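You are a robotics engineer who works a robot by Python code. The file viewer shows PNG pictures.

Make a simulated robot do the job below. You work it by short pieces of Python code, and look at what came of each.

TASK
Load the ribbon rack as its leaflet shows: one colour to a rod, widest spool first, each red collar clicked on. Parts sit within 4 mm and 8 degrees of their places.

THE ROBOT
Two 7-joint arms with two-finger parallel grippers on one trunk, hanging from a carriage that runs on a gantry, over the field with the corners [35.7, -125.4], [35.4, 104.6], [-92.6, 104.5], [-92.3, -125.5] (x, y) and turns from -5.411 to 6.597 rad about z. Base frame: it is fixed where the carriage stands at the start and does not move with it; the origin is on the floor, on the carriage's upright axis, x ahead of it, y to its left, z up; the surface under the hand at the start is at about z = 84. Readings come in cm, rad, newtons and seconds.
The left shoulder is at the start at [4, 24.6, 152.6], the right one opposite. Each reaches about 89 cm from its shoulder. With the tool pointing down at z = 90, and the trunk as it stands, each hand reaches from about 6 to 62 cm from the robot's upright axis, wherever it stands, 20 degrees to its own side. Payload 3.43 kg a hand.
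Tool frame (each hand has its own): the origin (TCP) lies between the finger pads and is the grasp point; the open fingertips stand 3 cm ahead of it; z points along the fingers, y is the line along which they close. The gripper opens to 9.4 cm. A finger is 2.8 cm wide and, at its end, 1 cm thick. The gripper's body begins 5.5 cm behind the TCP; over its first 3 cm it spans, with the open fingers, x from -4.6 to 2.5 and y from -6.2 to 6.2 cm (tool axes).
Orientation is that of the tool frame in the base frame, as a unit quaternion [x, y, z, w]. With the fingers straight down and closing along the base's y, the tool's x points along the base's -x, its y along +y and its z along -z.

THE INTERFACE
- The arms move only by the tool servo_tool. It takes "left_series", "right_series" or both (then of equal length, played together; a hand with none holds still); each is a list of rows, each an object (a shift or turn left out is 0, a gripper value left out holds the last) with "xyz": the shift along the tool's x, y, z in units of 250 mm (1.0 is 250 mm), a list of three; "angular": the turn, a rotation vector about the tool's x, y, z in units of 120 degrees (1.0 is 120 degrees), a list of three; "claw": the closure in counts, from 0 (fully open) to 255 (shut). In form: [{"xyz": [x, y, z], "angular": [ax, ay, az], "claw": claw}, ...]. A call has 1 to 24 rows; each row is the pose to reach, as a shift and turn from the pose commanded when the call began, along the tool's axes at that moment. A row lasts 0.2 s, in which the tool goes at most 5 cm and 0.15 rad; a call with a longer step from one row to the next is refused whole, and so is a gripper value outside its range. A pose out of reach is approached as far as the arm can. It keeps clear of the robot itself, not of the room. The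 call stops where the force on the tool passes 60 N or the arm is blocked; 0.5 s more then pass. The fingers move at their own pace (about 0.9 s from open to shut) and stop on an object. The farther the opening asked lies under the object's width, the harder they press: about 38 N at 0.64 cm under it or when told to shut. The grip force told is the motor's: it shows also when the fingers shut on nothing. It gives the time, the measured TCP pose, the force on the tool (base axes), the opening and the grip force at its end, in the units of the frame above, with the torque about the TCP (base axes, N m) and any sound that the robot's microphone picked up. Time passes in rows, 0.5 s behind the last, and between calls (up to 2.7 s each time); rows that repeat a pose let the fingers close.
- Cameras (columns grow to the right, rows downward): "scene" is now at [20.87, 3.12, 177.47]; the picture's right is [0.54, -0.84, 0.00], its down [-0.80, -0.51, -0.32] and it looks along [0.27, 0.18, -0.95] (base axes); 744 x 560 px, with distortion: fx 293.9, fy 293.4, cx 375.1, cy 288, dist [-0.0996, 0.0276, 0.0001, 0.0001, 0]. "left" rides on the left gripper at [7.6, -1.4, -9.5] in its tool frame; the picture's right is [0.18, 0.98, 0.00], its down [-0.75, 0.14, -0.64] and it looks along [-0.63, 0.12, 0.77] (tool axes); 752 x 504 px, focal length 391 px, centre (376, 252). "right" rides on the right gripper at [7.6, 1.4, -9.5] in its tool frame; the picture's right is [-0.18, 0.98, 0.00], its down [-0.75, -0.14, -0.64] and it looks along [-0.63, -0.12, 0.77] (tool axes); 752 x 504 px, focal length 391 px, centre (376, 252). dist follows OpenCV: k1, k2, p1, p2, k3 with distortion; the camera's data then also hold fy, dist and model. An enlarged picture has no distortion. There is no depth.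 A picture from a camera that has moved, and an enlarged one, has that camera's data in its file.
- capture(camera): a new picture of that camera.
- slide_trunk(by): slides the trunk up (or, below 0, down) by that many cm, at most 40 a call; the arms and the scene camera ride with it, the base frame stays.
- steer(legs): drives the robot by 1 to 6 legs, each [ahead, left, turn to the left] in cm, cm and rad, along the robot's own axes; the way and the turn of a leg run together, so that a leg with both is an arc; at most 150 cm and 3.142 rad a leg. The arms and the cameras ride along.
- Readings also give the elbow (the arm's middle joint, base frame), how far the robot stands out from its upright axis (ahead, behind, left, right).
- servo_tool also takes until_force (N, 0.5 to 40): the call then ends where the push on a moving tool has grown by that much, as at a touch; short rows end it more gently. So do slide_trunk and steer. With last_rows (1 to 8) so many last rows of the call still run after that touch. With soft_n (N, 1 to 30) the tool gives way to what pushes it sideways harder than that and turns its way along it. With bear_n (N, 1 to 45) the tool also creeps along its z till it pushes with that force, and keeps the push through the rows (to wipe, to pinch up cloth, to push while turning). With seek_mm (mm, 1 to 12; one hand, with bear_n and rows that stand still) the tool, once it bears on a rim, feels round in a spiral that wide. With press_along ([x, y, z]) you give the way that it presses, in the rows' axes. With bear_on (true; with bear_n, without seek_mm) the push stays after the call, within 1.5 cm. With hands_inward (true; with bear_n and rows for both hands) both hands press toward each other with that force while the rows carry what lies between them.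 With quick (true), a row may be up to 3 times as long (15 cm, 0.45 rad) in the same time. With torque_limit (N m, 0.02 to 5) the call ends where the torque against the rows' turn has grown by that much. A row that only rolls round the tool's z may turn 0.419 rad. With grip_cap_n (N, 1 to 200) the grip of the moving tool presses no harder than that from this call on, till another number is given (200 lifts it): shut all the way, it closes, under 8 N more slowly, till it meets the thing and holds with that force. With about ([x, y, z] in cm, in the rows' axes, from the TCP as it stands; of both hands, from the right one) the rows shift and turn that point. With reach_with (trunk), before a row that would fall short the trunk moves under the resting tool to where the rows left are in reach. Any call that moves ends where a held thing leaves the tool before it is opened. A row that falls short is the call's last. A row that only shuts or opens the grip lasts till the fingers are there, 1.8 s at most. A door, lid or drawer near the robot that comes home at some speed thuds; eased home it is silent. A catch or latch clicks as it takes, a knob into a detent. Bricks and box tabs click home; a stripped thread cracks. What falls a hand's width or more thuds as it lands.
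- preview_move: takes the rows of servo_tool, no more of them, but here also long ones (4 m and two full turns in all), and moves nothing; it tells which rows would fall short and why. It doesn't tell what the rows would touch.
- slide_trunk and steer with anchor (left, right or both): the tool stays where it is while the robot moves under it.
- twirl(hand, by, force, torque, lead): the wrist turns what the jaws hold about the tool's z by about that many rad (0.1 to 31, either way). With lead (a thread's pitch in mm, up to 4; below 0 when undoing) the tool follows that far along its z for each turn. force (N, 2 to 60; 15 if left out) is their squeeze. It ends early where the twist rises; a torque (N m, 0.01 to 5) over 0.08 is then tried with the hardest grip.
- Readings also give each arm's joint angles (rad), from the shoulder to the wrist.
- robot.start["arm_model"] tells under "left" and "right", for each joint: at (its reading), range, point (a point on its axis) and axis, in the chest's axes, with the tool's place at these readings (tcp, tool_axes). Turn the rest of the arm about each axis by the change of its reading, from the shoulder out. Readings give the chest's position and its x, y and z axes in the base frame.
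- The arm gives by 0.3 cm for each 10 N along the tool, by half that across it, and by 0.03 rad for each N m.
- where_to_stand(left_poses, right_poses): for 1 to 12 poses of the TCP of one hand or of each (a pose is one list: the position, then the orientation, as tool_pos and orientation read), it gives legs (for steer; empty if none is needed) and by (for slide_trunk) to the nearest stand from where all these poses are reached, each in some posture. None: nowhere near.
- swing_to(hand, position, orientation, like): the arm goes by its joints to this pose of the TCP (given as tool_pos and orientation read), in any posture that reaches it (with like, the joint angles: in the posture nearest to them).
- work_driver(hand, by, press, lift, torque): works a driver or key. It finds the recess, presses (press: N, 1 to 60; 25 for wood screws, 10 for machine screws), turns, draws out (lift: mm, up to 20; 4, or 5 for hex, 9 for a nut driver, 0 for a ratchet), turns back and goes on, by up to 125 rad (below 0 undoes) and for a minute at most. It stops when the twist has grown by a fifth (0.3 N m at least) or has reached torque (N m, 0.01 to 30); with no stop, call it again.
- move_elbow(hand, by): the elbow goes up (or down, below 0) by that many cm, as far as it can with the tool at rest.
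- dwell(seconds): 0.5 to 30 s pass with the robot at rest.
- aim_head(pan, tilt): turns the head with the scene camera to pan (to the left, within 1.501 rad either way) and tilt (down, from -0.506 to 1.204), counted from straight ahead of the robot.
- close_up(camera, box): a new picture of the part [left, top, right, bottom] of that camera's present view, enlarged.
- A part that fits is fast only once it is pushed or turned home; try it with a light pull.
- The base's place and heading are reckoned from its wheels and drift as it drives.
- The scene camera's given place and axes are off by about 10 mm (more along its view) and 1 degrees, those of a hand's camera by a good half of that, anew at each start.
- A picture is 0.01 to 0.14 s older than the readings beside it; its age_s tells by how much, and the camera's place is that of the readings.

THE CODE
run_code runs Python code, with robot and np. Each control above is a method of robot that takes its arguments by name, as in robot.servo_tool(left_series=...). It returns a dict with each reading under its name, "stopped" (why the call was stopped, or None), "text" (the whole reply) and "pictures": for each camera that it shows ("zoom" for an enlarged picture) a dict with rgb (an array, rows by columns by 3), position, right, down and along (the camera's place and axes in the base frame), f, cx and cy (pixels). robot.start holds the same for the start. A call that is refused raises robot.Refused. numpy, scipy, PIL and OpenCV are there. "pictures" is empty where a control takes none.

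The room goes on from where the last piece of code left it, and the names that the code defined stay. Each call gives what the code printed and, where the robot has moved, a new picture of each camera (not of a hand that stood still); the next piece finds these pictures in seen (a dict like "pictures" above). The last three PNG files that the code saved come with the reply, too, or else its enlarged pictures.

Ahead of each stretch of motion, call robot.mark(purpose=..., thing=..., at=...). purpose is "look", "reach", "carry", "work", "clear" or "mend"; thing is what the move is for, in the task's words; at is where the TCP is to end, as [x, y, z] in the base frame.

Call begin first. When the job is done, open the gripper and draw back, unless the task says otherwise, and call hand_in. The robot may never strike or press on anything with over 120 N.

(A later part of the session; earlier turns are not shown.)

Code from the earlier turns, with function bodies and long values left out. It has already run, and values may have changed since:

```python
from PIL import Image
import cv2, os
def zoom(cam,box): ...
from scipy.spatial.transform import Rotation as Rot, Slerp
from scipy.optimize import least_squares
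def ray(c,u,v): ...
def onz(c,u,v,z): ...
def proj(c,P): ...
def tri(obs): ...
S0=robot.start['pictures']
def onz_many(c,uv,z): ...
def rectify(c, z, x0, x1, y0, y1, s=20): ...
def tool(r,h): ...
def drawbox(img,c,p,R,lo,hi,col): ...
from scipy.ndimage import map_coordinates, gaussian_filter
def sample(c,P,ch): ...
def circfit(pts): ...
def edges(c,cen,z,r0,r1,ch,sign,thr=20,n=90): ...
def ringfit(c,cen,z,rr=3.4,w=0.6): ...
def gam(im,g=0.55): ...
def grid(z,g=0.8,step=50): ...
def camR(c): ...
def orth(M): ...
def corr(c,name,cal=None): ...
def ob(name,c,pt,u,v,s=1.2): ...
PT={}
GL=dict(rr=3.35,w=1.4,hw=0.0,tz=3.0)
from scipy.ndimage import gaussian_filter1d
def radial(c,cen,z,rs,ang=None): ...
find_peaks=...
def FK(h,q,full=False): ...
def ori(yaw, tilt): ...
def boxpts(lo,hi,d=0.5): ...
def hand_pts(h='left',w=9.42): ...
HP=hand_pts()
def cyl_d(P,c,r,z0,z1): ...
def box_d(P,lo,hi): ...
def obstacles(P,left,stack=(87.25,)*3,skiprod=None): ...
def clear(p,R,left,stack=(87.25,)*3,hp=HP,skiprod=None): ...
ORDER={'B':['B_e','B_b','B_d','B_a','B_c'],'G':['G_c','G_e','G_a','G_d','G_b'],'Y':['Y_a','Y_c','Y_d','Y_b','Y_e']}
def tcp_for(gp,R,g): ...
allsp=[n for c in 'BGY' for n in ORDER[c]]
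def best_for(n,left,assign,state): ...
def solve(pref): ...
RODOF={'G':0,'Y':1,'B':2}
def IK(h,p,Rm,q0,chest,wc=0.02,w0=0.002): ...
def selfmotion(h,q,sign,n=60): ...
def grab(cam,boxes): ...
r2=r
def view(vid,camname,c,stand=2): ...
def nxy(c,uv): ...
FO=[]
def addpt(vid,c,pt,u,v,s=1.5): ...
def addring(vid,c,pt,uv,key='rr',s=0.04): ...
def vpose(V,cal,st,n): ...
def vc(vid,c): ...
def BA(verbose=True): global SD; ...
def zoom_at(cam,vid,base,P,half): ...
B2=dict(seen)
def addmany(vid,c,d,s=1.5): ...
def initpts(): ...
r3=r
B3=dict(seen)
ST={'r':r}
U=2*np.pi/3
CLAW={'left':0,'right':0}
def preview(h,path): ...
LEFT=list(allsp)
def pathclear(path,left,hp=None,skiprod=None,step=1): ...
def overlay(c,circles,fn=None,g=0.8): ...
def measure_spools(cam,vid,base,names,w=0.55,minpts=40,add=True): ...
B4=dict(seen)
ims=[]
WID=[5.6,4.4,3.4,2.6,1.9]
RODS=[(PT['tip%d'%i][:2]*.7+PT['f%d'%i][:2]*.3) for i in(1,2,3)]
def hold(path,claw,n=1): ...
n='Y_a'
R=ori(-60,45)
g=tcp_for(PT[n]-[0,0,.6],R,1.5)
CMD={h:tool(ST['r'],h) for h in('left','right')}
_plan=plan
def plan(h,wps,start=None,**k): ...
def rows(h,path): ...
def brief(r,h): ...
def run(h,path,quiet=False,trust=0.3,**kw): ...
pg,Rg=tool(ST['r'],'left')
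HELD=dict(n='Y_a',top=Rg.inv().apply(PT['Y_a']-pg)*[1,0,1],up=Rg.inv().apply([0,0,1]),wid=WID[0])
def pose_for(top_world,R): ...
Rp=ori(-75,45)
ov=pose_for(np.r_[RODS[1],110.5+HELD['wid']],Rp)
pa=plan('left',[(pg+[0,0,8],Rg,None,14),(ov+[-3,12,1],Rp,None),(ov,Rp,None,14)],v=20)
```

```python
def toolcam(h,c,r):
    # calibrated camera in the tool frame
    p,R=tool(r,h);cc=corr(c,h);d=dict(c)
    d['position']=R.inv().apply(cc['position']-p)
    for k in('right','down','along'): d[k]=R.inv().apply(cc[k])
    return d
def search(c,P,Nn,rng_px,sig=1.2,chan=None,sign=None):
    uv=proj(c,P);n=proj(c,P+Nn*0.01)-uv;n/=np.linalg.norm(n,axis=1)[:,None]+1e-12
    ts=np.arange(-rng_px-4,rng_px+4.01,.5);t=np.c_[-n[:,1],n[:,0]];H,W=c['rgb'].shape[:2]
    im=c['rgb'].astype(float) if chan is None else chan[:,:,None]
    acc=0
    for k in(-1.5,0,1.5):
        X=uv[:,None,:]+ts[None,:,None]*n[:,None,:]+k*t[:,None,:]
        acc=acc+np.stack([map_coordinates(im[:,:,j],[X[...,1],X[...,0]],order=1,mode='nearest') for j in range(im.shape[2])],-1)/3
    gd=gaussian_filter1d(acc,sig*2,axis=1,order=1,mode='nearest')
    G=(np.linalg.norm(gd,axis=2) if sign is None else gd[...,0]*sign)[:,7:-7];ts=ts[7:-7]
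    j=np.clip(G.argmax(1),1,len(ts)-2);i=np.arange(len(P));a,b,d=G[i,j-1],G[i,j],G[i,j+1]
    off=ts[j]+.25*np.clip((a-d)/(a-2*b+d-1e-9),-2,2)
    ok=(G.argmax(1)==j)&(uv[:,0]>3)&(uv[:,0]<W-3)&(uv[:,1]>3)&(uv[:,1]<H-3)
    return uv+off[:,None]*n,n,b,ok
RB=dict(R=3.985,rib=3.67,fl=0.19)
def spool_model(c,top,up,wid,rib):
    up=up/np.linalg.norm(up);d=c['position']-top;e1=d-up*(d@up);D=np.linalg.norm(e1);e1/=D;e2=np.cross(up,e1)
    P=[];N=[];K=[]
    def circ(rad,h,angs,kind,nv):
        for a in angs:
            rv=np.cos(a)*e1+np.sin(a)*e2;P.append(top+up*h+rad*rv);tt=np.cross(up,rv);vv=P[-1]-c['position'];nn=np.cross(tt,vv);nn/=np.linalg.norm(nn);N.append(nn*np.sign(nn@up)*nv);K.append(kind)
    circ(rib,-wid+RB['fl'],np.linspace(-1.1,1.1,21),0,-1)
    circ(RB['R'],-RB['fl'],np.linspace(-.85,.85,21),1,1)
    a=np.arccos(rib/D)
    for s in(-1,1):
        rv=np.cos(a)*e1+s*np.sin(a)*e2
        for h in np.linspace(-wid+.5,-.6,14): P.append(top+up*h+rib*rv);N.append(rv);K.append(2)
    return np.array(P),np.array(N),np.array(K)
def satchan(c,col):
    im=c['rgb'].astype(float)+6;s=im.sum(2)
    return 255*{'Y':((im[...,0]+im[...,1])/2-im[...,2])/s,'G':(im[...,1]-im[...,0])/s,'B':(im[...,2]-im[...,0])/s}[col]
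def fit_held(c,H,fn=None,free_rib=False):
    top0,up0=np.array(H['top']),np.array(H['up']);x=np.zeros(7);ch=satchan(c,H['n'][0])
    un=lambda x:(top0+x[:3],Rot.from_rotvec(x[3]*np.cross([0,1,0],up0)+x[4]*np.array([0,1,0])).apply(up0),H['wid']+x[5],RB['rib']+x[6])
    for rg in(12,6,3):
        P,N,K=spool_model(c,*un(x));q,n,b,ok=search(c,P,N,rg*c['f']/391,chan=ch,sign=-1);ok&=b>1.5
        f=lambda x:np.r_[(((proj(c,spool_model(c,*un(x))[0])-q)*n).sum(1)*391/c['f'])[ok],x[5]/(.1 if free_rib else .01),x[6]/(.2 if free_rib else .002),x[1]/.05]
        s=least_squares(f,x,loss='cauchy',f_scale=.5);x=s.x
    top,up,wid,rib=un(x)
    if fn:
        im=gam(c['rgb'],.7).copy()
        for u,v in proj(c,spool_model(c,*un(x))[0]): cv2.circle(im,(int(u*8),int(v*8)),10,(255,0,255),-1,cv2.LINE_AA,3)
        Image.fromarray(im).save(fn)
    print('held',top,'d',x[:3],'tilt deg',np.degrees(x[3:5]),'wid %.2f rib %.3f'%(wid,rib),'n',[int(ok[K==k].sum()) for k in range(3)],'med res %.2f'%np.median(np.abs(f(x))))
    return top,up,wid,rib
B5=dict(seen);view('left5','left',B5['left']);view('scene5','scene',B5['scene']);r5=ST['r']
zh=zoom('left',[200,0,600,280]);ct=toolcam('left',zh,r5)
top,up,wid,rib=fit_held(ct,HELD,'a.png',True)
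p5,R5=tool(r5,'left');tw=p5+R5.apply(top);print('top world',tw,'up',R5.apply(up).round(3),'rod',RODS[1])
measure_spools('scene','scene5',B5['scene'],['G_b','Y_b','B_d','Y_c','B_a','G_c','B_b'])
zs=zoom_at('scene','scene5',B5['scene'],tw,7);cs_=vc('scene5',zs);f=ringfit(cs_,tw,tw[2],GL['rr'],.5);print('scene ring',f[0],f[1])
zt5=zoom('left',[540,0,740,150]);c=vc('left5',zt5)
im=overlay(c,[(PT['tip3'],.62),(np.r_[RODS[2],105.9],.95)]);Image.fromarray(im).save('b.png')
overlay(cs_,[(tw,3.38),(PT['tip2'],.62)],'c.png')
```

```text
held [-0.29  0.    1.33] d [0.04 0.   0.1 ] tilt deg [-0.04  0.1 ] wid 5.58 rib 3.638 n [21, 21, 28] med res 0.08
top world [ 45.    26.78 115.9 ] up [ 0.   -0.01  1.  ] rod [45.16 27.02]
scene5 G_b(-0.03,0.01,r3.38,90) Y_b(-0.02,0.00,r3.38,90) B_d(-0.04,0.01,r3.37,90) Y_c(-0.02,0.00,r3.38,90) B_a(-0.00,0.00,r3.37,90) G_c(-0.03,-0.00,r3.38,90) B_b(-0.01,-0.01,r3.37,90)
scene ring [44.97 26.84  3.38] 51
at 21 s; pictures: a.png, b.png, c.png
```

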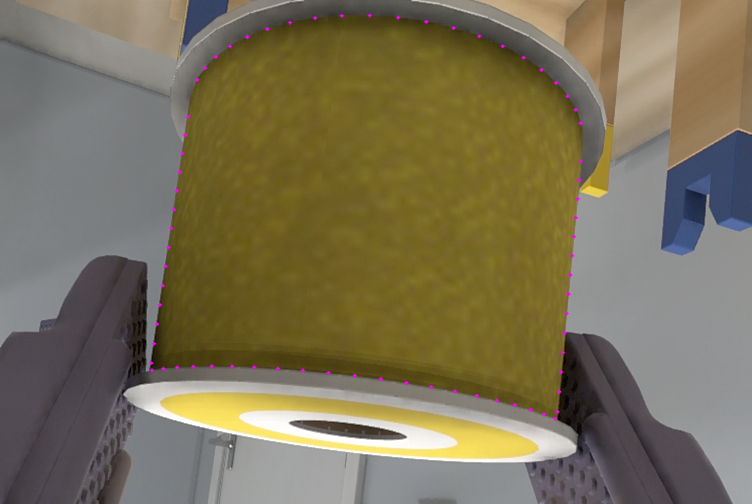

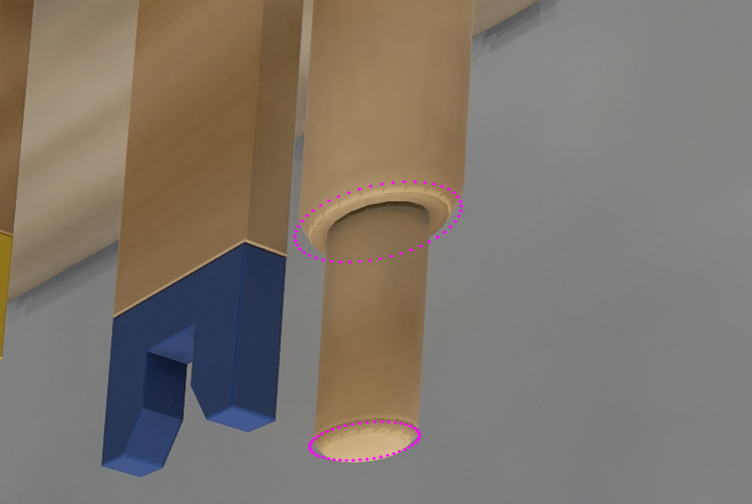

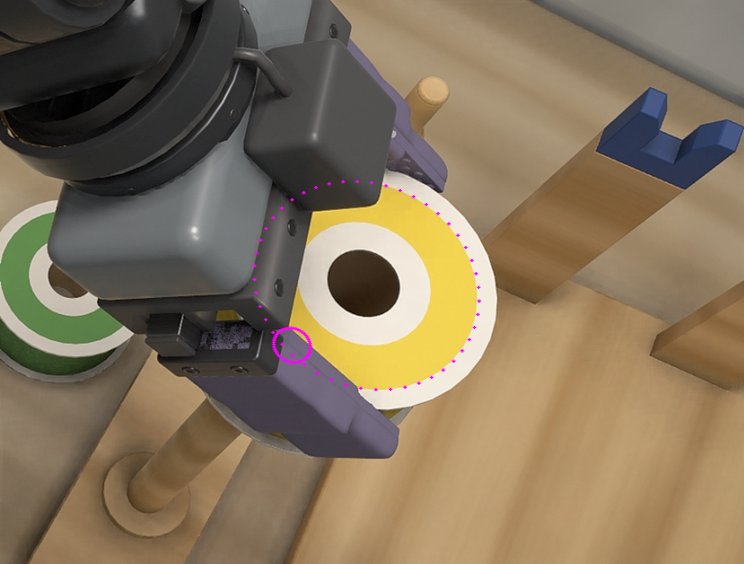

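```python
RB['rib']=3.64
HELD.update(top=top,up=up)
def upright(R):
    u=R.apply(HELD['up']);ax=np.cross(u,[0,0,1]);return Rot.from_rotvec(ax)*R
CMD['left']=tool(ST['r'],'left')
Rq=upright(CMD['left'][1])
pa=plan('left',[(pose_for(np.r_[RODS[1],109.6+5.6],Rq),Rq,None,4),(pose_for(np.r_[RODS[1],100+5.6],Rq),Rq,None,6)],blend=1)
r=run('left',pa,until_force=6,trust=1)
```

```text
left p [ 44.94  28.2  106.24] F [-0.5, 0.2, -0.2] M [0.0, 0.05, -0.03] w 7.88 g 38.1 q [ 1.21  0.66 -1.64  1.87 -0.57 -0.16  1.22] chest 141.62 stop None []
   rows 10 err [ 0.09  0.08 -0.09] [-0.06  0.03 -0.68]
at 26 s; pictures: scene, left
```

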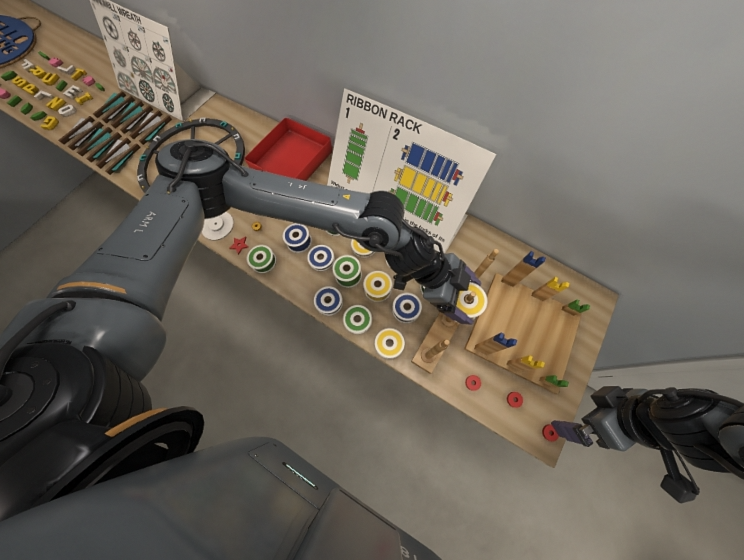

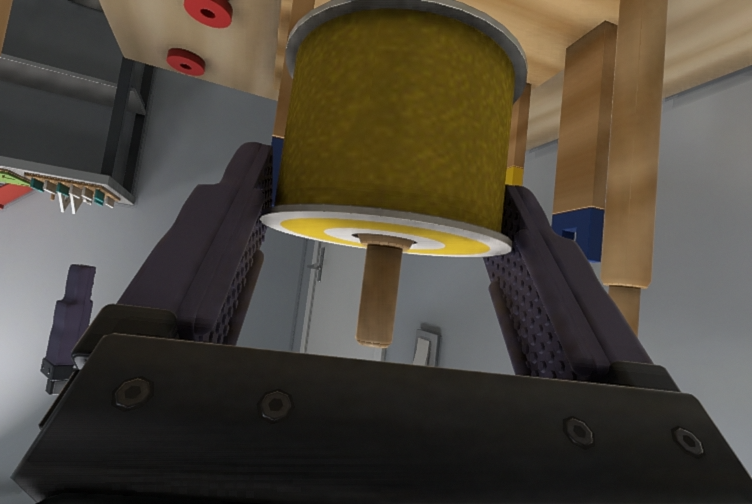

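```python
zh=zoom('left',[300,200,470,360]);view('left6','left',seen['left']);c=vc('left6',zh)
overlay(c,[(PT['tip2'],.6),(np.r_[RODS[1],105.85],.9)],'a.png')
CMD['left']=(CMD['left'][0]+[-.03,-.03,0],CMD['left'][1])
pa=plan('left',[(pose_for(np.r_[RODS[1],87.17+5.6-.3],Rq),Rq,None,6)],blend=1)
print(pathclear(pa,LEFT,hp=hand_pts(w=7.9)))
r=run('left',pa,until_force=4,trust=1)
p,R_=tool(r,'left');print('top',p+R_.apply(HELD['top']))
```

```text
(0.9, 'body', 'rod1', 3)
left p [44.82 28.15 93.34] F [0.4, 0.0, 0.2] M [0.0, -0.03, 0.0] w 7.88 g 38.1 q [ 1.02  0.56 -1.75  1.6  -0.35 -0.12  1.01] chest 141.15 stop stopped in row 12 (left hand): the force on the tool changed by as much as was asked; the commanded pose now lies on the row's line, as far along as the tool got ["stopped in row 12 (left hand): the force on the tool changed by as much as was asked; the commanded pose now lies on the row's line, as far along as the tool got"]
   rows 12 err [-0.03  0.03  0.14] [-0.07  0.18  0.33]
top [45.13 27.05 92.61]
at 32 s; pictures: scene, left, a.png
```

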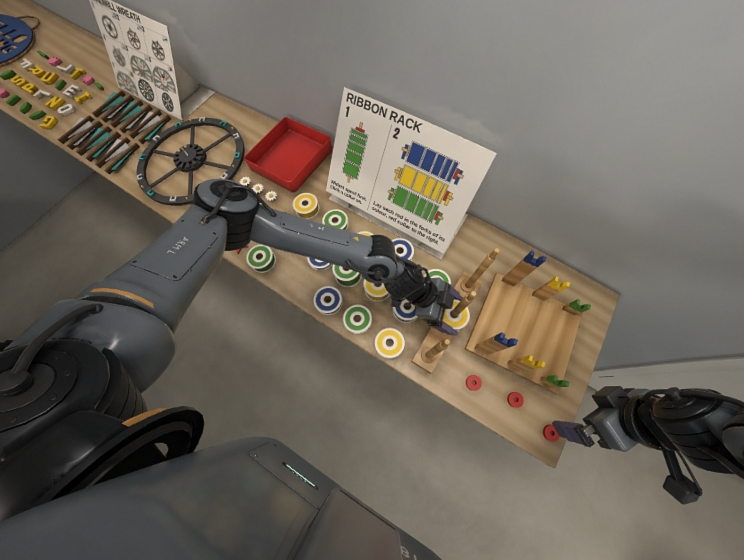

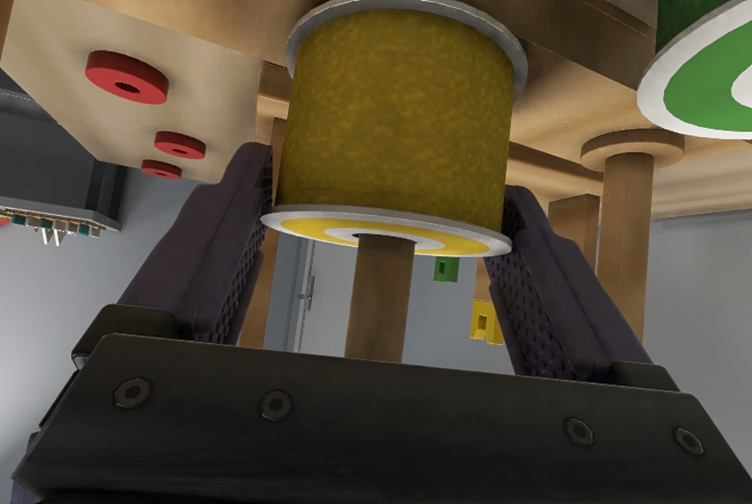

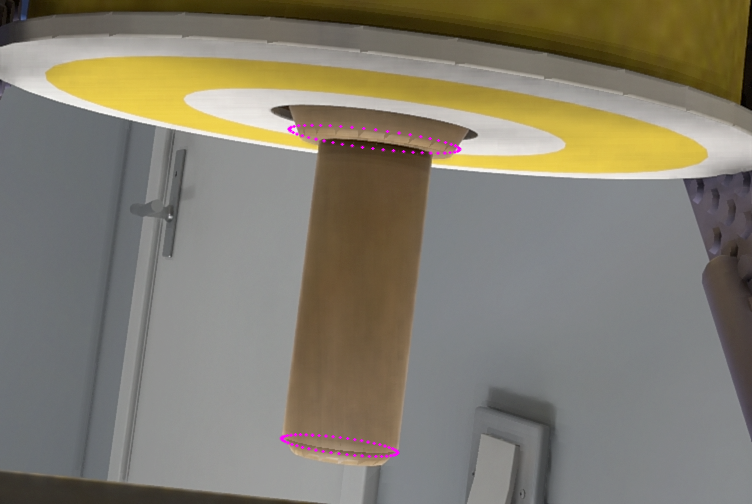

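```python
FL=87.05;STACK=[FL,FL+5.6,FL]
GR=[(45,1.5,.7),(45,1.5,.7),(45,1.5,.7),(0,1.6,0),(0,1.6,0)]
ALLP=np.vstack(list(HP.values()))
def grasp_pose(n,yaw,gr=None):
    tilt,g,below=gr or GR[ORDER[n[0]].index(n)];R=ori(yaw,tilt);return tcp_for(PT[n]-[0,0,below],R,g),R
def yawscan(n,ys=range(-110,56,5),gr=None):
    o=[]
    for y in ys:
        p,R=grasp_pose(n,y,gr);c=min(clear(p+[0,0,dz],R,[m for m in LEFT if m!=n],STACK)[0] for dz in(0,4));o.append('%d:%.1f%s'%(y,c[0],c[1][0]))
    print(n,' '.join(o))
def lst(x): return [float(a) for a in x]
def release(name,h='left'):
    p,R=CMD[h];zt=R.apply([0,0,1]);vertical=zt[2]<-.9
    end=p-zt*(max(111.3+3-p[2],3) if vertical else 7)
    robot.mark(purpose='clear',thing=name,at=lst(end))
    pa=[(p,R,0)]+plan(h,[(end,R,0)],v=14,blend=2,claw0=0)
    return run(h,pa,quiet=True)
def reach(n,yaw,name,via=(),gr=None,dry=False):
    g,R=grasp_pose(n,yaw,gr);zt=R.apply([0,0,1]);vertical=zt[2]<-.9
    wps=list(via)+([(g+[0,0,9],R,0),(g+[0,0,3],R,0,12),(g,R,0,7)] if vertical else [(g-zt*3+[0,0,5],R,0),(g-zt*1+[0,0,2],R,0,12),(g,R,0,7)])
    pa=plan('left',wps,v=20,w=.65)
    c1=pathclear(pa,[m for m in LEFT if m!=n]);c2=pathclear(pa,[n]);print('rows',len(pa),'clear',c1,c2)
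    if dry: preview('left',pa);return
    assert c1[0]>=.55 and c2[0]>=.4
    robot.mark(purpose='reach',thing=name,at=lst(g))
    r=run('left',hold(hold(pa,0),75),trust=.5)
    pg,Rg=tool(r,'left');LEFT.remove(n)
    HELD.update(n=n,top=Rg.inv().apply(PT[n]-pg)*[1,0,1],up=Rg.inv().apply([0,0,1]),wid=WID[ORDER[n[0]].index(n)],name=name)
    return r
yawscan('G_c',range(-90,-39,5))
release('widest yellow spool')
r=reach('G_c',-65,'widest green spool')
```

```text
G_c -90:0.4f -85:0.4f -80:0.6f -75:0.8f -70:1.0f -65:1.3f -60:1.6f -55:1.9f -50:2.1f -45:1.6f -40:1.2f
rows 15 clear (1.3, 'finger', 'B_a', 13) (0.7, 'finger', 'G_c', 11)
left p [41.79 59.38 89.98] F [0.4, 0.7, 1.5] M [0.0, 0.02, 0.01] w 7.83 g 38.1 q [ 0.94  1.15 -1.82  1.6  -0.18  0.3   0.8 ] chest 141.15 stop None []
   rows 17 err [ 0.1  -0.07  0.11] [-0.24 -0.24 -0.27]
at 38 s; pictures: scene, left
```

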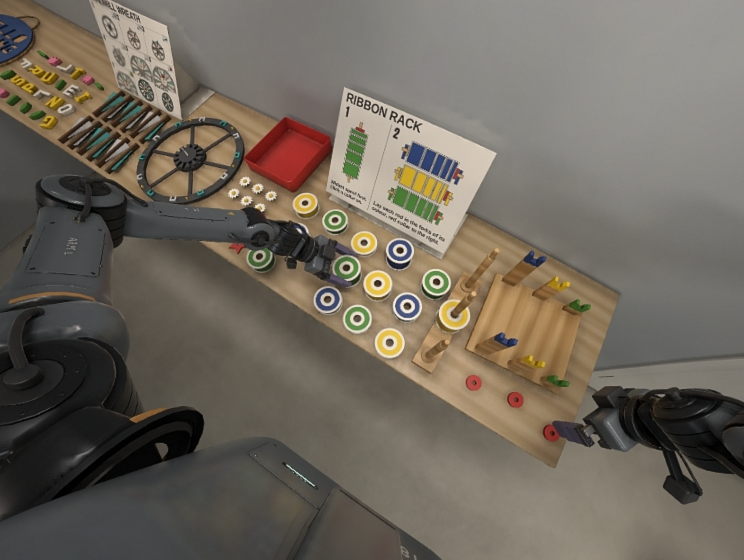

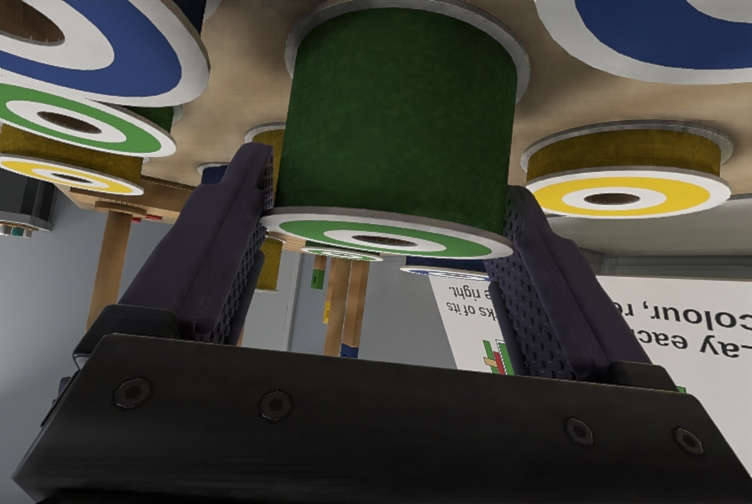

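```python
def held_pts():
    u=HELD['up']/np.linalg.norm(HELD['up']);e1=np.array([0,1,0.]);e2=np.cross(u,e1);th=np.linspace(0,2*np.pi,32,endpoint=False)
    return np.vstack([HELD['top']-u*h+rr*(np.outer(np.cos(th),e1)+np.outer(np.sin(th),e2)) for h,rr in((0,4),(HELD['wid'],4),(HELD['wid'],3),(HELD['wid'],2),(HELD['wid'],1))])
HPC=hand_pts(w=7.9)
def carry(pyaw,dry=False):
    n=HELD['n'];ri=RODOF[n[0]];pg,Rg=CMD['left'];tilt=np.degrees(np.arccos(-Rg.apply([0,0,1])[2]));tilt=45 if tilt>20 else 0
    Rp=upright(ori(pyaw,tilt));ov=pose_for(np.r_[RODS[ri],110.3+HELD['wid']],Rp)
    d=(pg-ov)*[1,1,0];L=np.linalg.norm(d);d/=L
    via=ov+d*min(L,11)+[0,0,1.2]
    pa=plan('left',[(pg+[0,0,7],Rg,None,14),(via,Slerp([0,1],Rot.concatenate([Rg,Rp]))(.85),None),(ov+[0,0,.3]+d*1.2,Rp,None,14),(ov,Rp,None,6)],v=21,w=.68)
    c1=pathclear(pa,LEFT,hp=HPC);c2=pathclear(pa,LEFT,hp={'spool':held_pts()});print('rows',len(pa),'clear',c1,c2)
    seat=pose_for(np.r_[RODS[ri],STACK[ri]+HELD['wid']],Rp)
    down=[(ov+(seat-ov)*s,Rp,0) for s in(.33,.66,1)]
    print('down',pathclear(down,LEFT,hp=HP,skiprod=ri))
    pv=robot.preview_move(left_series=rows('left',pa[1::2]+down))['text']
    if dry or 'every row is in reach' not in pv: print(pv);return False
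    assert c1[0]>.5 and c2[0]>.6
    robot.mark(purpose='carry',thing=HELD['name'],at=lst(seat))
    r=run('left',pa,trust=1);assert r['stopped'] is None
    return True
def look_held(fn=None):
    r=ST['r'];vertical=HELD['up'][2]<-.9
    if not vertical:
        ct=toolcam('left',zoom('left',[200,0,600,280]),r);top,up,_,_=fit_held(ct,HELD,fn)
    else: top,up=fit_top(r,fn)
    HELD.update(top=top,up=up);p,R=tool(r,'left');print('top world',p+R.apply(top),'up',R.apply(up).round(3),'rod',RODS[RODOF[HELD['n'][0]]])
if carry(-70): look_held('a.png')
```

```text
rows 18 clear (1.9, 'finger', 'B_a', 0) (1.2, 'spool', 'rod0', 16)
down (0.7, 'body', 'rod0', 1)
left p [ 33.47  27.68 116.55] F [0.2, -0.4, -0.5] M [-0.02, 0.01, 0.03] w 7.83 g 38.0 q [ 1.37  0.73 -1.59  2.38 -0.78 -0.46  1.72] chest 141.29 stop None []
   rows 18 err [ 0.06 -0.23  0.18] [0.28 0.15 0.04]
held [-0.3  -0.12  1.2 ] d [ 0.03 -0.12  0.19] tilt deg [ 0.03 -0.08] wid 5.57 rib 3.640 n [21, 21, 26] med res 0.08
top world [ 33.72  26.64 115.92] up [ 0. -0.  1.] rod [33.73 27.01]
at 42 s; pictures: scene, left, a.png
```

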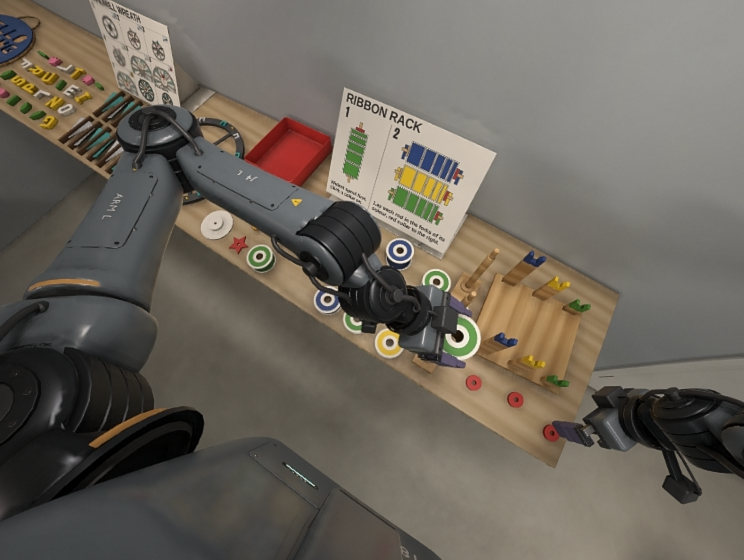

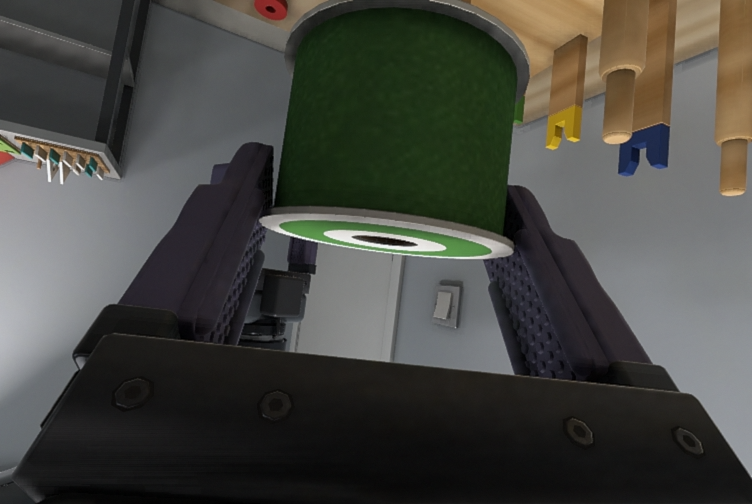

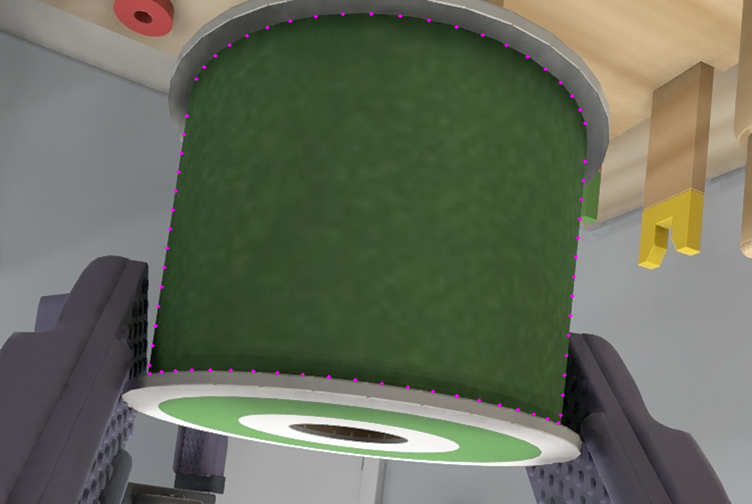

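```python
def mount(h,c,r):
    p,R=tool(r,h);return R.inv().apply(c['position']-p),R.inv()*Rot.from_matrix(orth(camR(c)))
for nm,c,rr_ in(('start',S0['left'],robot.start),('B2',B2['left'],r2),('B3',B3['left'],r3),('B5',B5['left'],r5),('own',ST['r']['pictures']['left'],ST['r']),('seen',seen['left'],ST['r']),('zoom',zoom('left',[200,0,600,280]),ST['r'])):
    t_,R_=mount('left',c,rr_);print(nm,t_.round(3),np.degrees(R_.as_rotvec()),c['position'])
rr_=robot.capture(camera='left');print(rr_.keys());print(rr_['text'],rr_['pictures']['left']['position'])
```

```text
Traceback (most recent call last):
  File "code34", line 3, in <module>
    for nm,c,rr_ in(('start',S0['left'],robot.start),('B2',B2['left'],r2),('B3',B3['left'],r3),('B5',B5['left'],r5),('own',ST['r']['pictures']['left'],ST['r']),('seen',seen['left'],ST['r']),('zoom',zoom('left',[200,0,600,280]),ST['r'])):
                                                                                                                           ~~~~~~~~~~~~~~~~~~~^^^^^^^^
KeyError: 'left'
at 42 s; pictures: none, as the robot has not moved
```

```python
for nm,c,rr_ in(('start',S0['left'],robot.start),('B2',B2['left'],r2),('B3',B3['left'],r3),('B4',B4['left'],None),('B5',B5['left'],r5),('seen',seen['left'],ST['r']),('zoom',zoom('left',[200,0,600,280]),ST['r'])):
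    if rr_ is None: continue
    t_,R_=mount('left',c,rr_);print(nm,t_.round(3),np.degrees(R_.as_rotvec()),c['position'])
rr_=robot.capture(camera='left');print(rr_.keys());print(rr_['text'],rr_['pictures']['left']['position'])
print(open('now.json').read()[:1500])
```

```text
start [ 7.51 -1.29 -9.67] [-33.41 -27.53  76.03] [ 31.38  50.74 130.76]
B2 [ 7.69 -1.45 -9.55] [-33.39 -27.59  76.01] [ 30.27  80.08 130.67]
B3 [ 7.48 -1.48 -9.53] [-33.31 -27.58  75.98] [ 30.48  80.15 119.25]
B5 [ 7.57 -1.23 -9.54] [-33.07 -27.65  75.97] [ 40.28  39.21 118.06]
seen [ 7.54 -1.38 -9.5 ] [-33.29 -27.67  75.91] [ 28.04  38.53 117.93]
zoom [ 7.54 -1.38 -9.5 ] [-33.29 -27.67  75.91] [ 28.04  38.53 117.93]
dict_keys(['stopped', 'text', 'taken', 'pictures'])
taken [ 28.04  38.53 117.93]
{"scene": "pics/156_scene", "right": "pics/156_right", "left": "pics/156_left"}
at 42 s; pictures: 157_zoom.png
```

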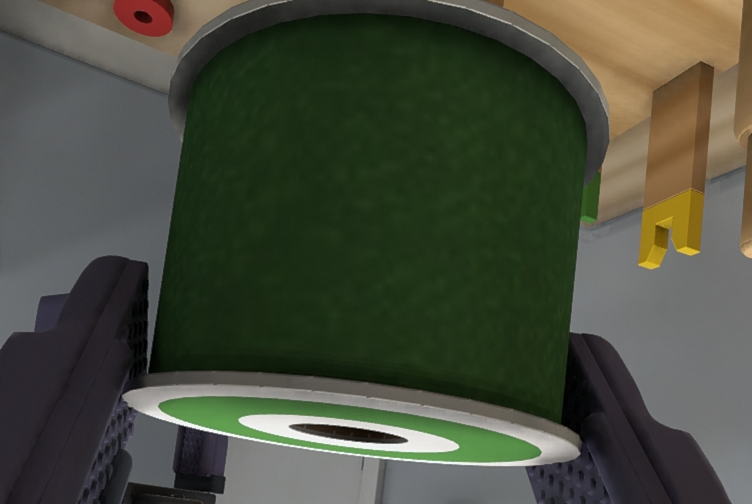

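```python
MOUNT={}
for h,s in(('left',-1),('right',1)):
    MOUNT[h]=(np.array([7.56,1.41*s,-9.53]),orth(np.array([[-.1846*s,.9828,0],[-.753,-.1415*s,-.6426],[-.6316,-.1186*s,.7661]]).T))
def tool_from(h,c):
    R=orth(camR(c))@MOUNT[h][1].T;return np.array(c['position'])-R@MOUNT[h][0],Rot.from_matrix(R)
def pose(h): return tool_from(h,robot.capture(camera=h)['pictures'][h])
for h,c,rr_ in(('right',S0['right'],robot.start),('right',B2['right'],r2),('right',B3['right'],r3)):
    print(h,mount(h,c,rr_)[0])
FO[:]=[(o[0],MOUNT[o[0]][1],MOUNT[o[0]][0])+tuple(o[3:]) for o in FO]
def toolcam(h,c,r=None):
    d=dict(c);d['position']=MOUNT[h][0];d['right'],d['down'],d['along']=MOUNT[h][1].T
    return corr(d,h)
B7=dict(seen);view('left7','left',B7['left'])
zt7=zoom('left',[580,40,752,210]);
addpt('left5',zt5,'tip3',364,447,2.5)
BA()
ct=toolcam('left',zoom('left',[200,0,600,280]));HELD['top'][1]=0
top,up,_,_=fit_held(ct,HELD);HELD.update(top=top,up=up)
p,R_=pose('left');print('pose',p,'read',ST['r']['left_tool_pos'],'top world',p+R_.apply(top))
for n in('tip1','tip2','tip3','f1','f2','f3','B_e'): print(n,PT[n])
overlay(vc('left7',zt7),[(PT['tip2'],.6),(PT['tip3'],.6),(np.r_[PT['tip2'][:2],105.9],.9),(np.r_[PT['tip3'][:2],105.9],.9)],'a.png');0
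```

```text
right [ 7.54  1.41 -9.42]
right [ 7.7   1.48 -9.64]
right [ 7.66  1.4  -9.32]
rms [0.76, 0.2, 0.0, 0.68, 0.33] {'rr': 3.382, 'w': 1.389, 'hw': 0.076, 'tz': 2.967, 'rc': 1.98, 'rf': 2.0, 'rs': 0.95, 'rt': 0.65}
scene [-1.    0.44  0.92] [ 0.51 -0.59  0.46] sd [0.08 0.08 0.08] [0.06 0.06 0.06]
left [-0.33 -0.28  0.35] [-0.09 -0.1   0.39] sd [0.02 0.04 0.05] [0.06 0.06 0.05]
right [ 0.22 -0.53 -0.61] [ 0.58 -0.14  0.15] sd [0.03 0.04 0.06] [0.09 0.08 0.08]
stands {0: array([ 0.01, -0.1 ,  0.03]), 1: array([ 0.1 , -0.05,  0.06]), 2: array([-0.,  0., -0.])}
bad [('scene0', 'bn_t-', 3.2)]
held [-0.31 -0.    1.  ] d [-0.01 -0.   -0.2 ] tilt deg [0.02 0.01] wid 5.57 rib 3.640 n [21, 21, 26] med res 0.08
pose [ 33.5   27.66 116.55] read [33.47, 27.68, 116.55] top world [ 33.82  26.79 116.06]
tip1 [ 33.79  27.11 109.19]
tip2 [ 45.21  27.12 109.2 ]
tip3 [ 56.7   27.09 109.2 ]
f1 [33.7  27.09 87.24]
f2 [45.17 27.05 87.24]
f3 [56.64 27.07 87.23]
B_e [54.75 48.64 89.63]
at 42 s; pictures: a.png
```

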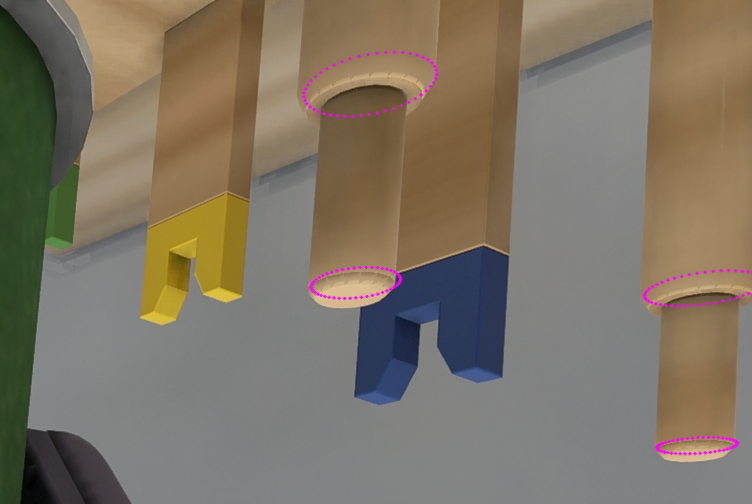

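```python
RODS=[(PT['tip%d'%i][:2]*.75+PT['f%d'%i][:2]*.25) for i in(1,2,3)]
FL=87.15;STACK=[FL,FL+5.6,FL];TAB=84.0
def best_pose(h):
    p1,R1=pose(h);p2,R2=tool(ST['r'],h);return .6*p1+.4*p2,Rot.concatenate([R1,R2]).mean(weights=[.6,.4])
def look_held(fn=None):
    vertical=HELD['up'][2]<-.9
    if not vertical: top,up,_,_=fit_held(toolcam('left',zoom('left',[200,0,600,280])),HELD,fn)
    else: top,up=fit_top(fn)
    HELD.update(top=top,up=up);p,R=best_pose('left');print('top world',p+R.apply(top),'up',R.apply(up).round(3),'rod',RODS[RODOF[HELD['n'][0]]])
def thread(stop_at=None):
    ri=RODOF[HELD['n'][0]];w=HELD['wid'];CMD['left']=best_pose('left');Rq=upright(CMD['left'][1]);xy=RODS[ri]
    at=lambda zb:pose_for(np.r_[xy,zb+w],Rq)
    seat=STACK[ri] if stop_at is None else stop_at
    split=seat<96
    pa=plan('left',[(at(109.6),Rq,None,3),(at(103.5 if split else seat-.25),Rq,None,6)],blend=1)
    r=run('left',pa,until_force=5,trust=.3)
    p,R=best_pose('left');zb=(p+R.apply(HELD['top']))[2]-w
    if split:
        if r['stopped']: print('STOPPED at bottom z',zb);return False
        r=run('left',plan('left',[(at(seat+1.2),Rq,None,11),(at(seat),Rq,None,3.5)],blend=2),trust=.3)
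        p,R=best_pose('left');zb=(p+R.apply(HELD['top']))[2]-w
    print('bottom z %.2f seat %.2f'%(zb,seat),'xy',(p+R.apply(HELD['top']))[:2]-xy)
    if zb<seat+.45: STACK[ri]+=w;return True
    return False
print(thread())
```

```text
left p [ 33.42  28.09 109.47] F [0.3, -0.6, -0.3] M [0.01, 0.01, 0.01] w 7.83 g 37.9 q [ 1.19  0.75 -1.68  2.29 -0.58 -0.52  1.44] chest 141.3 stop None []
   rows 8 err [-0.03  0.11 -0.11] [ 0.05  0.02 -0.05]
left p [33.53 27.88 93.39] F [-0.4, 0.8, 2.4] M [0.0, 0.03, 0.01] w 7.83 g 38.0 q [ 0.89  0.67 -1.83  1.92 -0.16 -0.42  0.96] chest 141.18 stop None []
   rows 11 err [ 0.08 -0.1   0.16] [-0.35 -0.19 -0.17]
bottom z 87.36 seat 87.15 xy [ 0.11 -0.11]
True
at 47 s; pictures: scene, left
```

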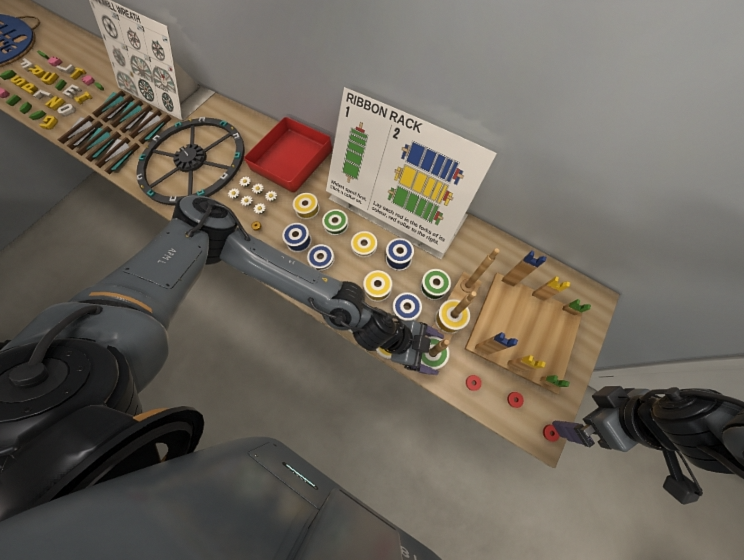

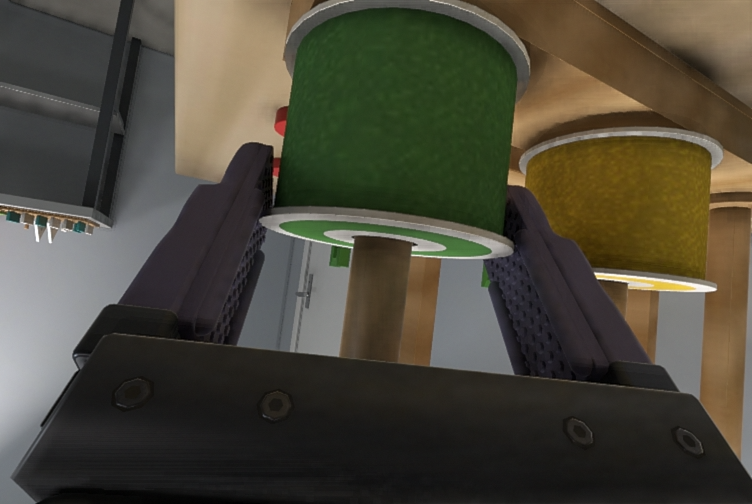

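```python
FL=87.25;STACK=[FL+5.6,FL+5.6,FL]
release('widest green spool')
for n in('B_e','Y_c','G_e','B_b'): yawscan(n,range(-100,51,10))
```

```text
B_e -100:0.3f -90:0.2f -80:0.3f -70:0.5f -60:0.7f -50:1.1f -40:1.5f -30:1.2c -20:0.9c -10:0.8c 0:0.8c 10:0.8c 20:1.0c 30:1.8c 40:1.5f 50:1.1f
Y_c -100:1.1f -90:1.2f -80:1.3f -70:1.5f -60:1.5c -50:1.4c -40:0.7f -30:0.4f -20:0.3f -10:0.6f 0:0.1f 10:0.1f 20:0.1f 30:0.5f 40:1.1f 50:1.4c
G_e -100:-1.6c -90:-1.6c -80:0.0c -70:-0.2c -60:-0.4c -50:-0.4c -40:-0.2f -30:-0.5f -20:-0.7f -10:-1.1f 0:-1.9b 10:-1.9b 20:-1.5b 30:-1.6c 40:-1.8c 50:-1.7c
B_b -100:1.0c -90:1.0c -80:1.0c -70:1.0c -60:1.0c -50:0.8c -40:0.6c -30:0.6c -20:0.2f -10:0.1f 0:0.1f 10:0.5f 20:1.0f 30:1.5f 40:1.9f 50:2.0f
at 50 s; pictures: scene, left
```

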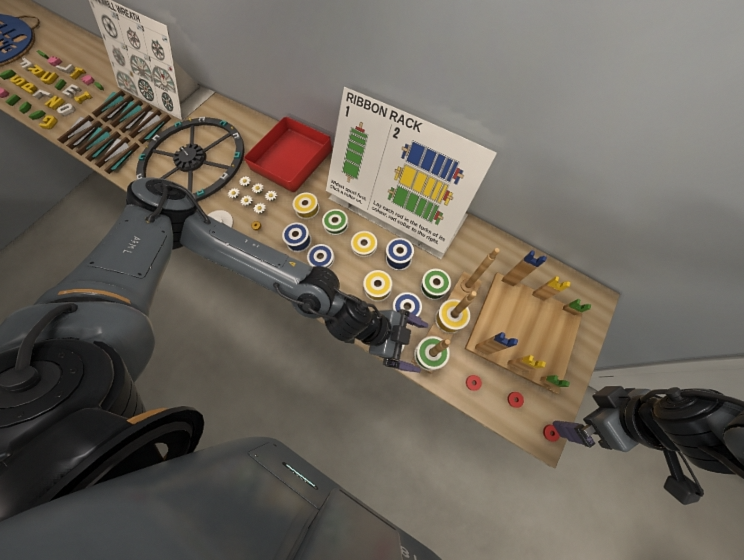

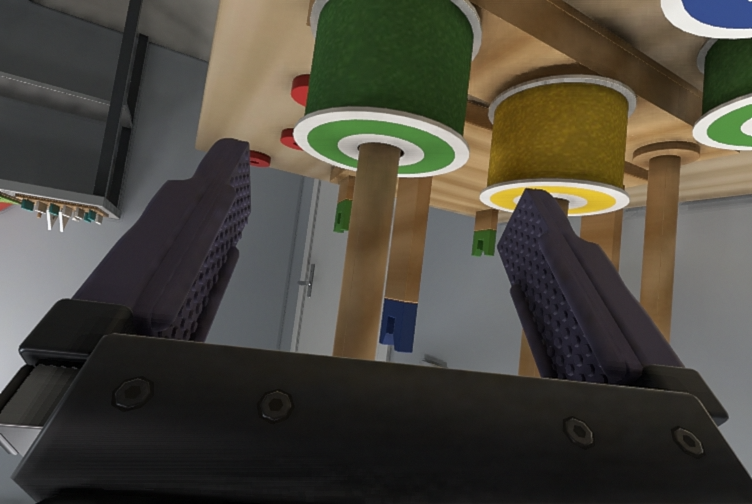

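```python
p,R=CMD['left']
r=reach('B_e',-40,'widest blue spool',via=[(p+[3,8,3],R,0)])
assert r['stopped'] is None and 7.7<r['left_width']<8.05
if carry(-85): look_held()
```

```text
rows 15 clear (1.5, 'finger', 'leaf', 13) (0.7, 'finger', 'B_e', 11)
left p [53.87 49.42 89.89] F [0.3, -0.6, 0.1] M [-0.02, 0.04, -0.01] w 7.67 g 38.1 q [ 0.96  0.84 -1.74  1.5  -0.1  -0.16  1.24] chest 141.18 stop None []
   rows 17 err [-0.07  0.09 -0.1 ] [-0.17  0.01  0.05]
Traceback (most recent call last):
  File "code39", line 3, in <module>
    assert r['stopped'] is None and 7.7<r['left_width']<8.05
           ^^^^^^^^^^^^^^^^^^^^^^^^^^^^^^^^^^^^^^^^^^^^^^^^^
AssertionError
at 54 s; pictures: scene, left
```

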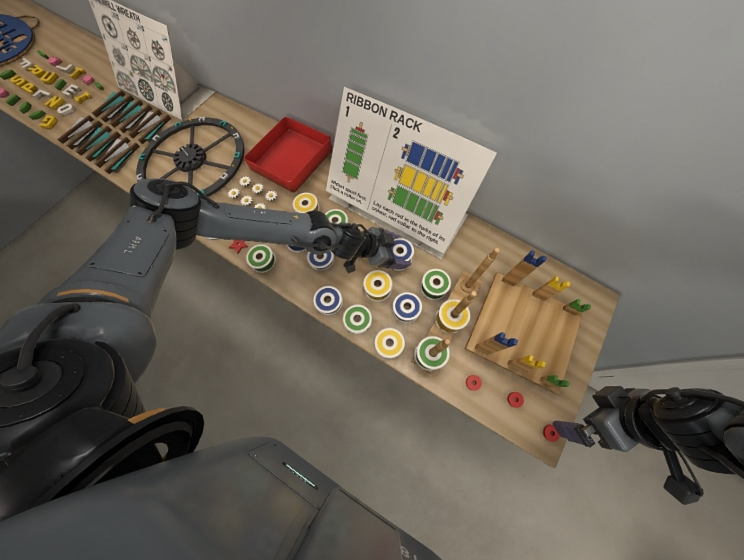

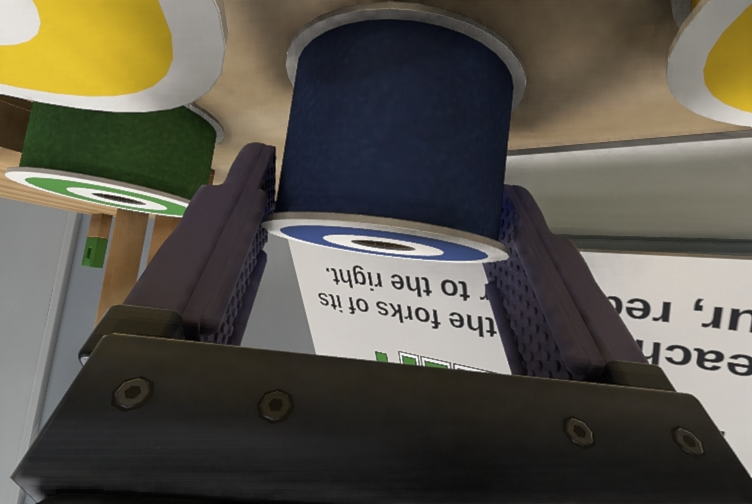

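```python
if carry(-85): look_held('a.png')
```

```text
rows 16 clear (2.0, 'cam', 'Y_c', 0) (1.2, 'spool', 'rod2', 14)
down (0.9, 'body', 'rod2', 1)
left p [ 56.38  28.26 115.86] F [0.6, 0.2, -0.5] M [0.02, 0.0, 0.02] w 7.67 g 37.6 q [ 1.5   0.49 -1.64  1.46 -0.76  0.32  1.15] chest 141.23 stop None []
   rows 16 err [-0.2   0.01 -0.3 ] [ 0.07  0.07 -0.08]
held [-0.59  0.    1.1 ] d [0.06 0.   0.09] tilt deg [ 0.12 -0.28] wid 5.58 rib 3.640 n [21, 21, 28] med res 0.07
top world [ 56.42  26.97 115.57] up [-0.  0.  1.] rod [56.69 27.08]
at 57 s; pictures: scene, left, a.png
```

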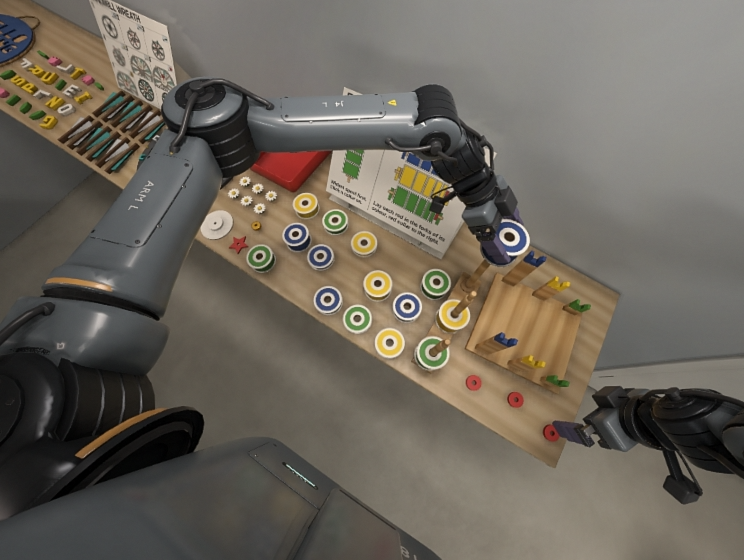

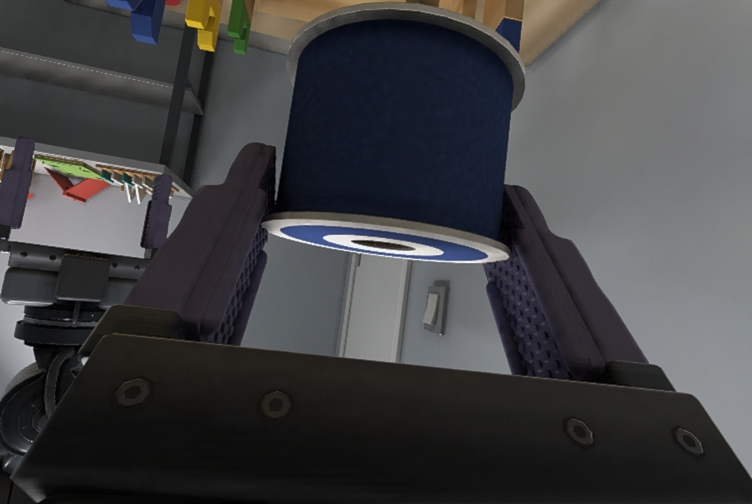

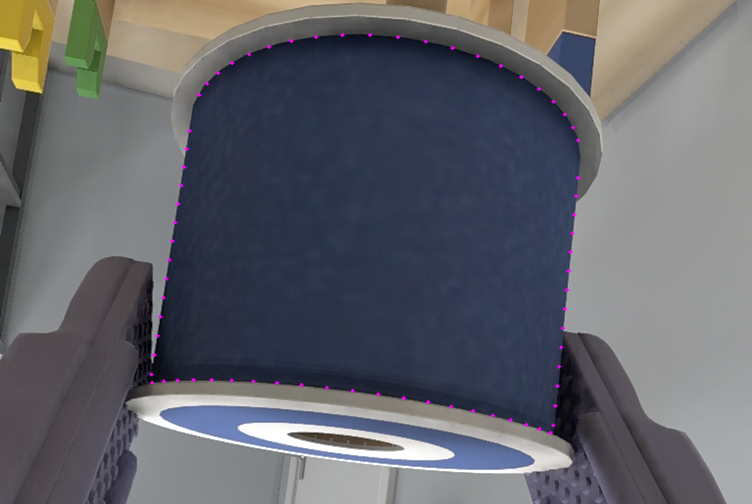

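```python
VN=[10]
def scene_view(refs=None):
    # a scene view whose small pose noise is fixed on things that have not moved
    VN[0]+=1;vid='scene%d'%VN[0];b=robot.capture(camera='scene')['pictures']['scene'];view(vid,'scene',b)
    return vid,b
def scene_check():
    p,R=best_pose('left');tw=p+R.apply(HELD['top']);vid,b=scene_view()
    zs=zoom_at('scene',vid,b,tw,6);f=ringfit(vc(vid,zs),tw,tw[2],GL['rr'],.45)
    if f is None or f[1]<25 or abs(f[0][2]-GL['rr'])>.06: print('scene: no ring',f and (f[0],f[1]));return np.zeros(3)
    d=np.r_[f[0][:2]-tw[:2],0];print('scene ring diff',d,'r %.3f n %d'%(f[0][2],f[1]));return d
ADJ=np.zeros(3)
def thread(stop_at=None):
    ri=RODOF[HELD['n'][0]];w=HELD['wid'];p,R=best_pose('left');d=scene_check()
    CMD['left']=(p+(.5*d if np.linalg.norm(d)<.35 else 0),R);Rq=upright(R);xy=RODS[ri]
    at=lambda zb:pose_for(np.r_[xy,zb+w],Rq)
    seat=STACK[ri] if stop_at is None else stop_at
    split=seat<96
    pa=plan('left',[(at(109.7),Rq,None,3),(at(103.5 if split else seat-.25),Rq,None,6)],blend=1)
    r=run('left',pa,until_force=5,trust=.3)
    p,R=best_pose('left');zb=(p+R.apply(HELD['top']))[2]-w
    if split:
        if r['stopped']: print('STOPPED at bottom z',zb);return False
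        r=run('left',plan('left',[(at(seat+1.2),Rq,None,11),(at(seat),Rq,None,3.5)],blend=2),trust=.3)
        p,R=best_pose('left');zb=(p+R.apply(HELD['top']))[2]-w
    print('bottom z %.2f seat %.2f'%(zb,seat),'xy',(p+R.apply(HELD['top']))[:2]-xy)
    if zb<seat+.5: STACK[ri]+=w;return True
    return False
print(thread())
```

```text
scene ring diff [ 0.11 -0.07  0.  ] r 3.389 n 58
left p [ 56.88  28.49 109.58] F [-0.2, -0.3, 0.1] M [0.0, 0.01, -0.02] w 7.67 g 38.2 q [ 1.4   0.46 -1.68  1.36 -0.69  0.31  1.06] chest 141.23 stop None []
   rows 7 err [0.3  0.22 0.11] [-0.02 -0.04  0.14]
left p [56.63 28.49 93.14] F [-0.9, 0.8, -0.7] M [-0.02, 0.04, 0.0] w 7.67 g 38.2 q [ 1.17  0.28 -1.82  0.98 -0.47  0.41  0.89] chest 141.15 stop None []
   rows 11 err [ 0.05  0.22 -0.08] [-0.17  0.04 -0.08]
bottom z 87.24 seat 87.25 xy [0.12 0.13]
True
at 63 s; pictures: scene, left, 180_zoom.png
```

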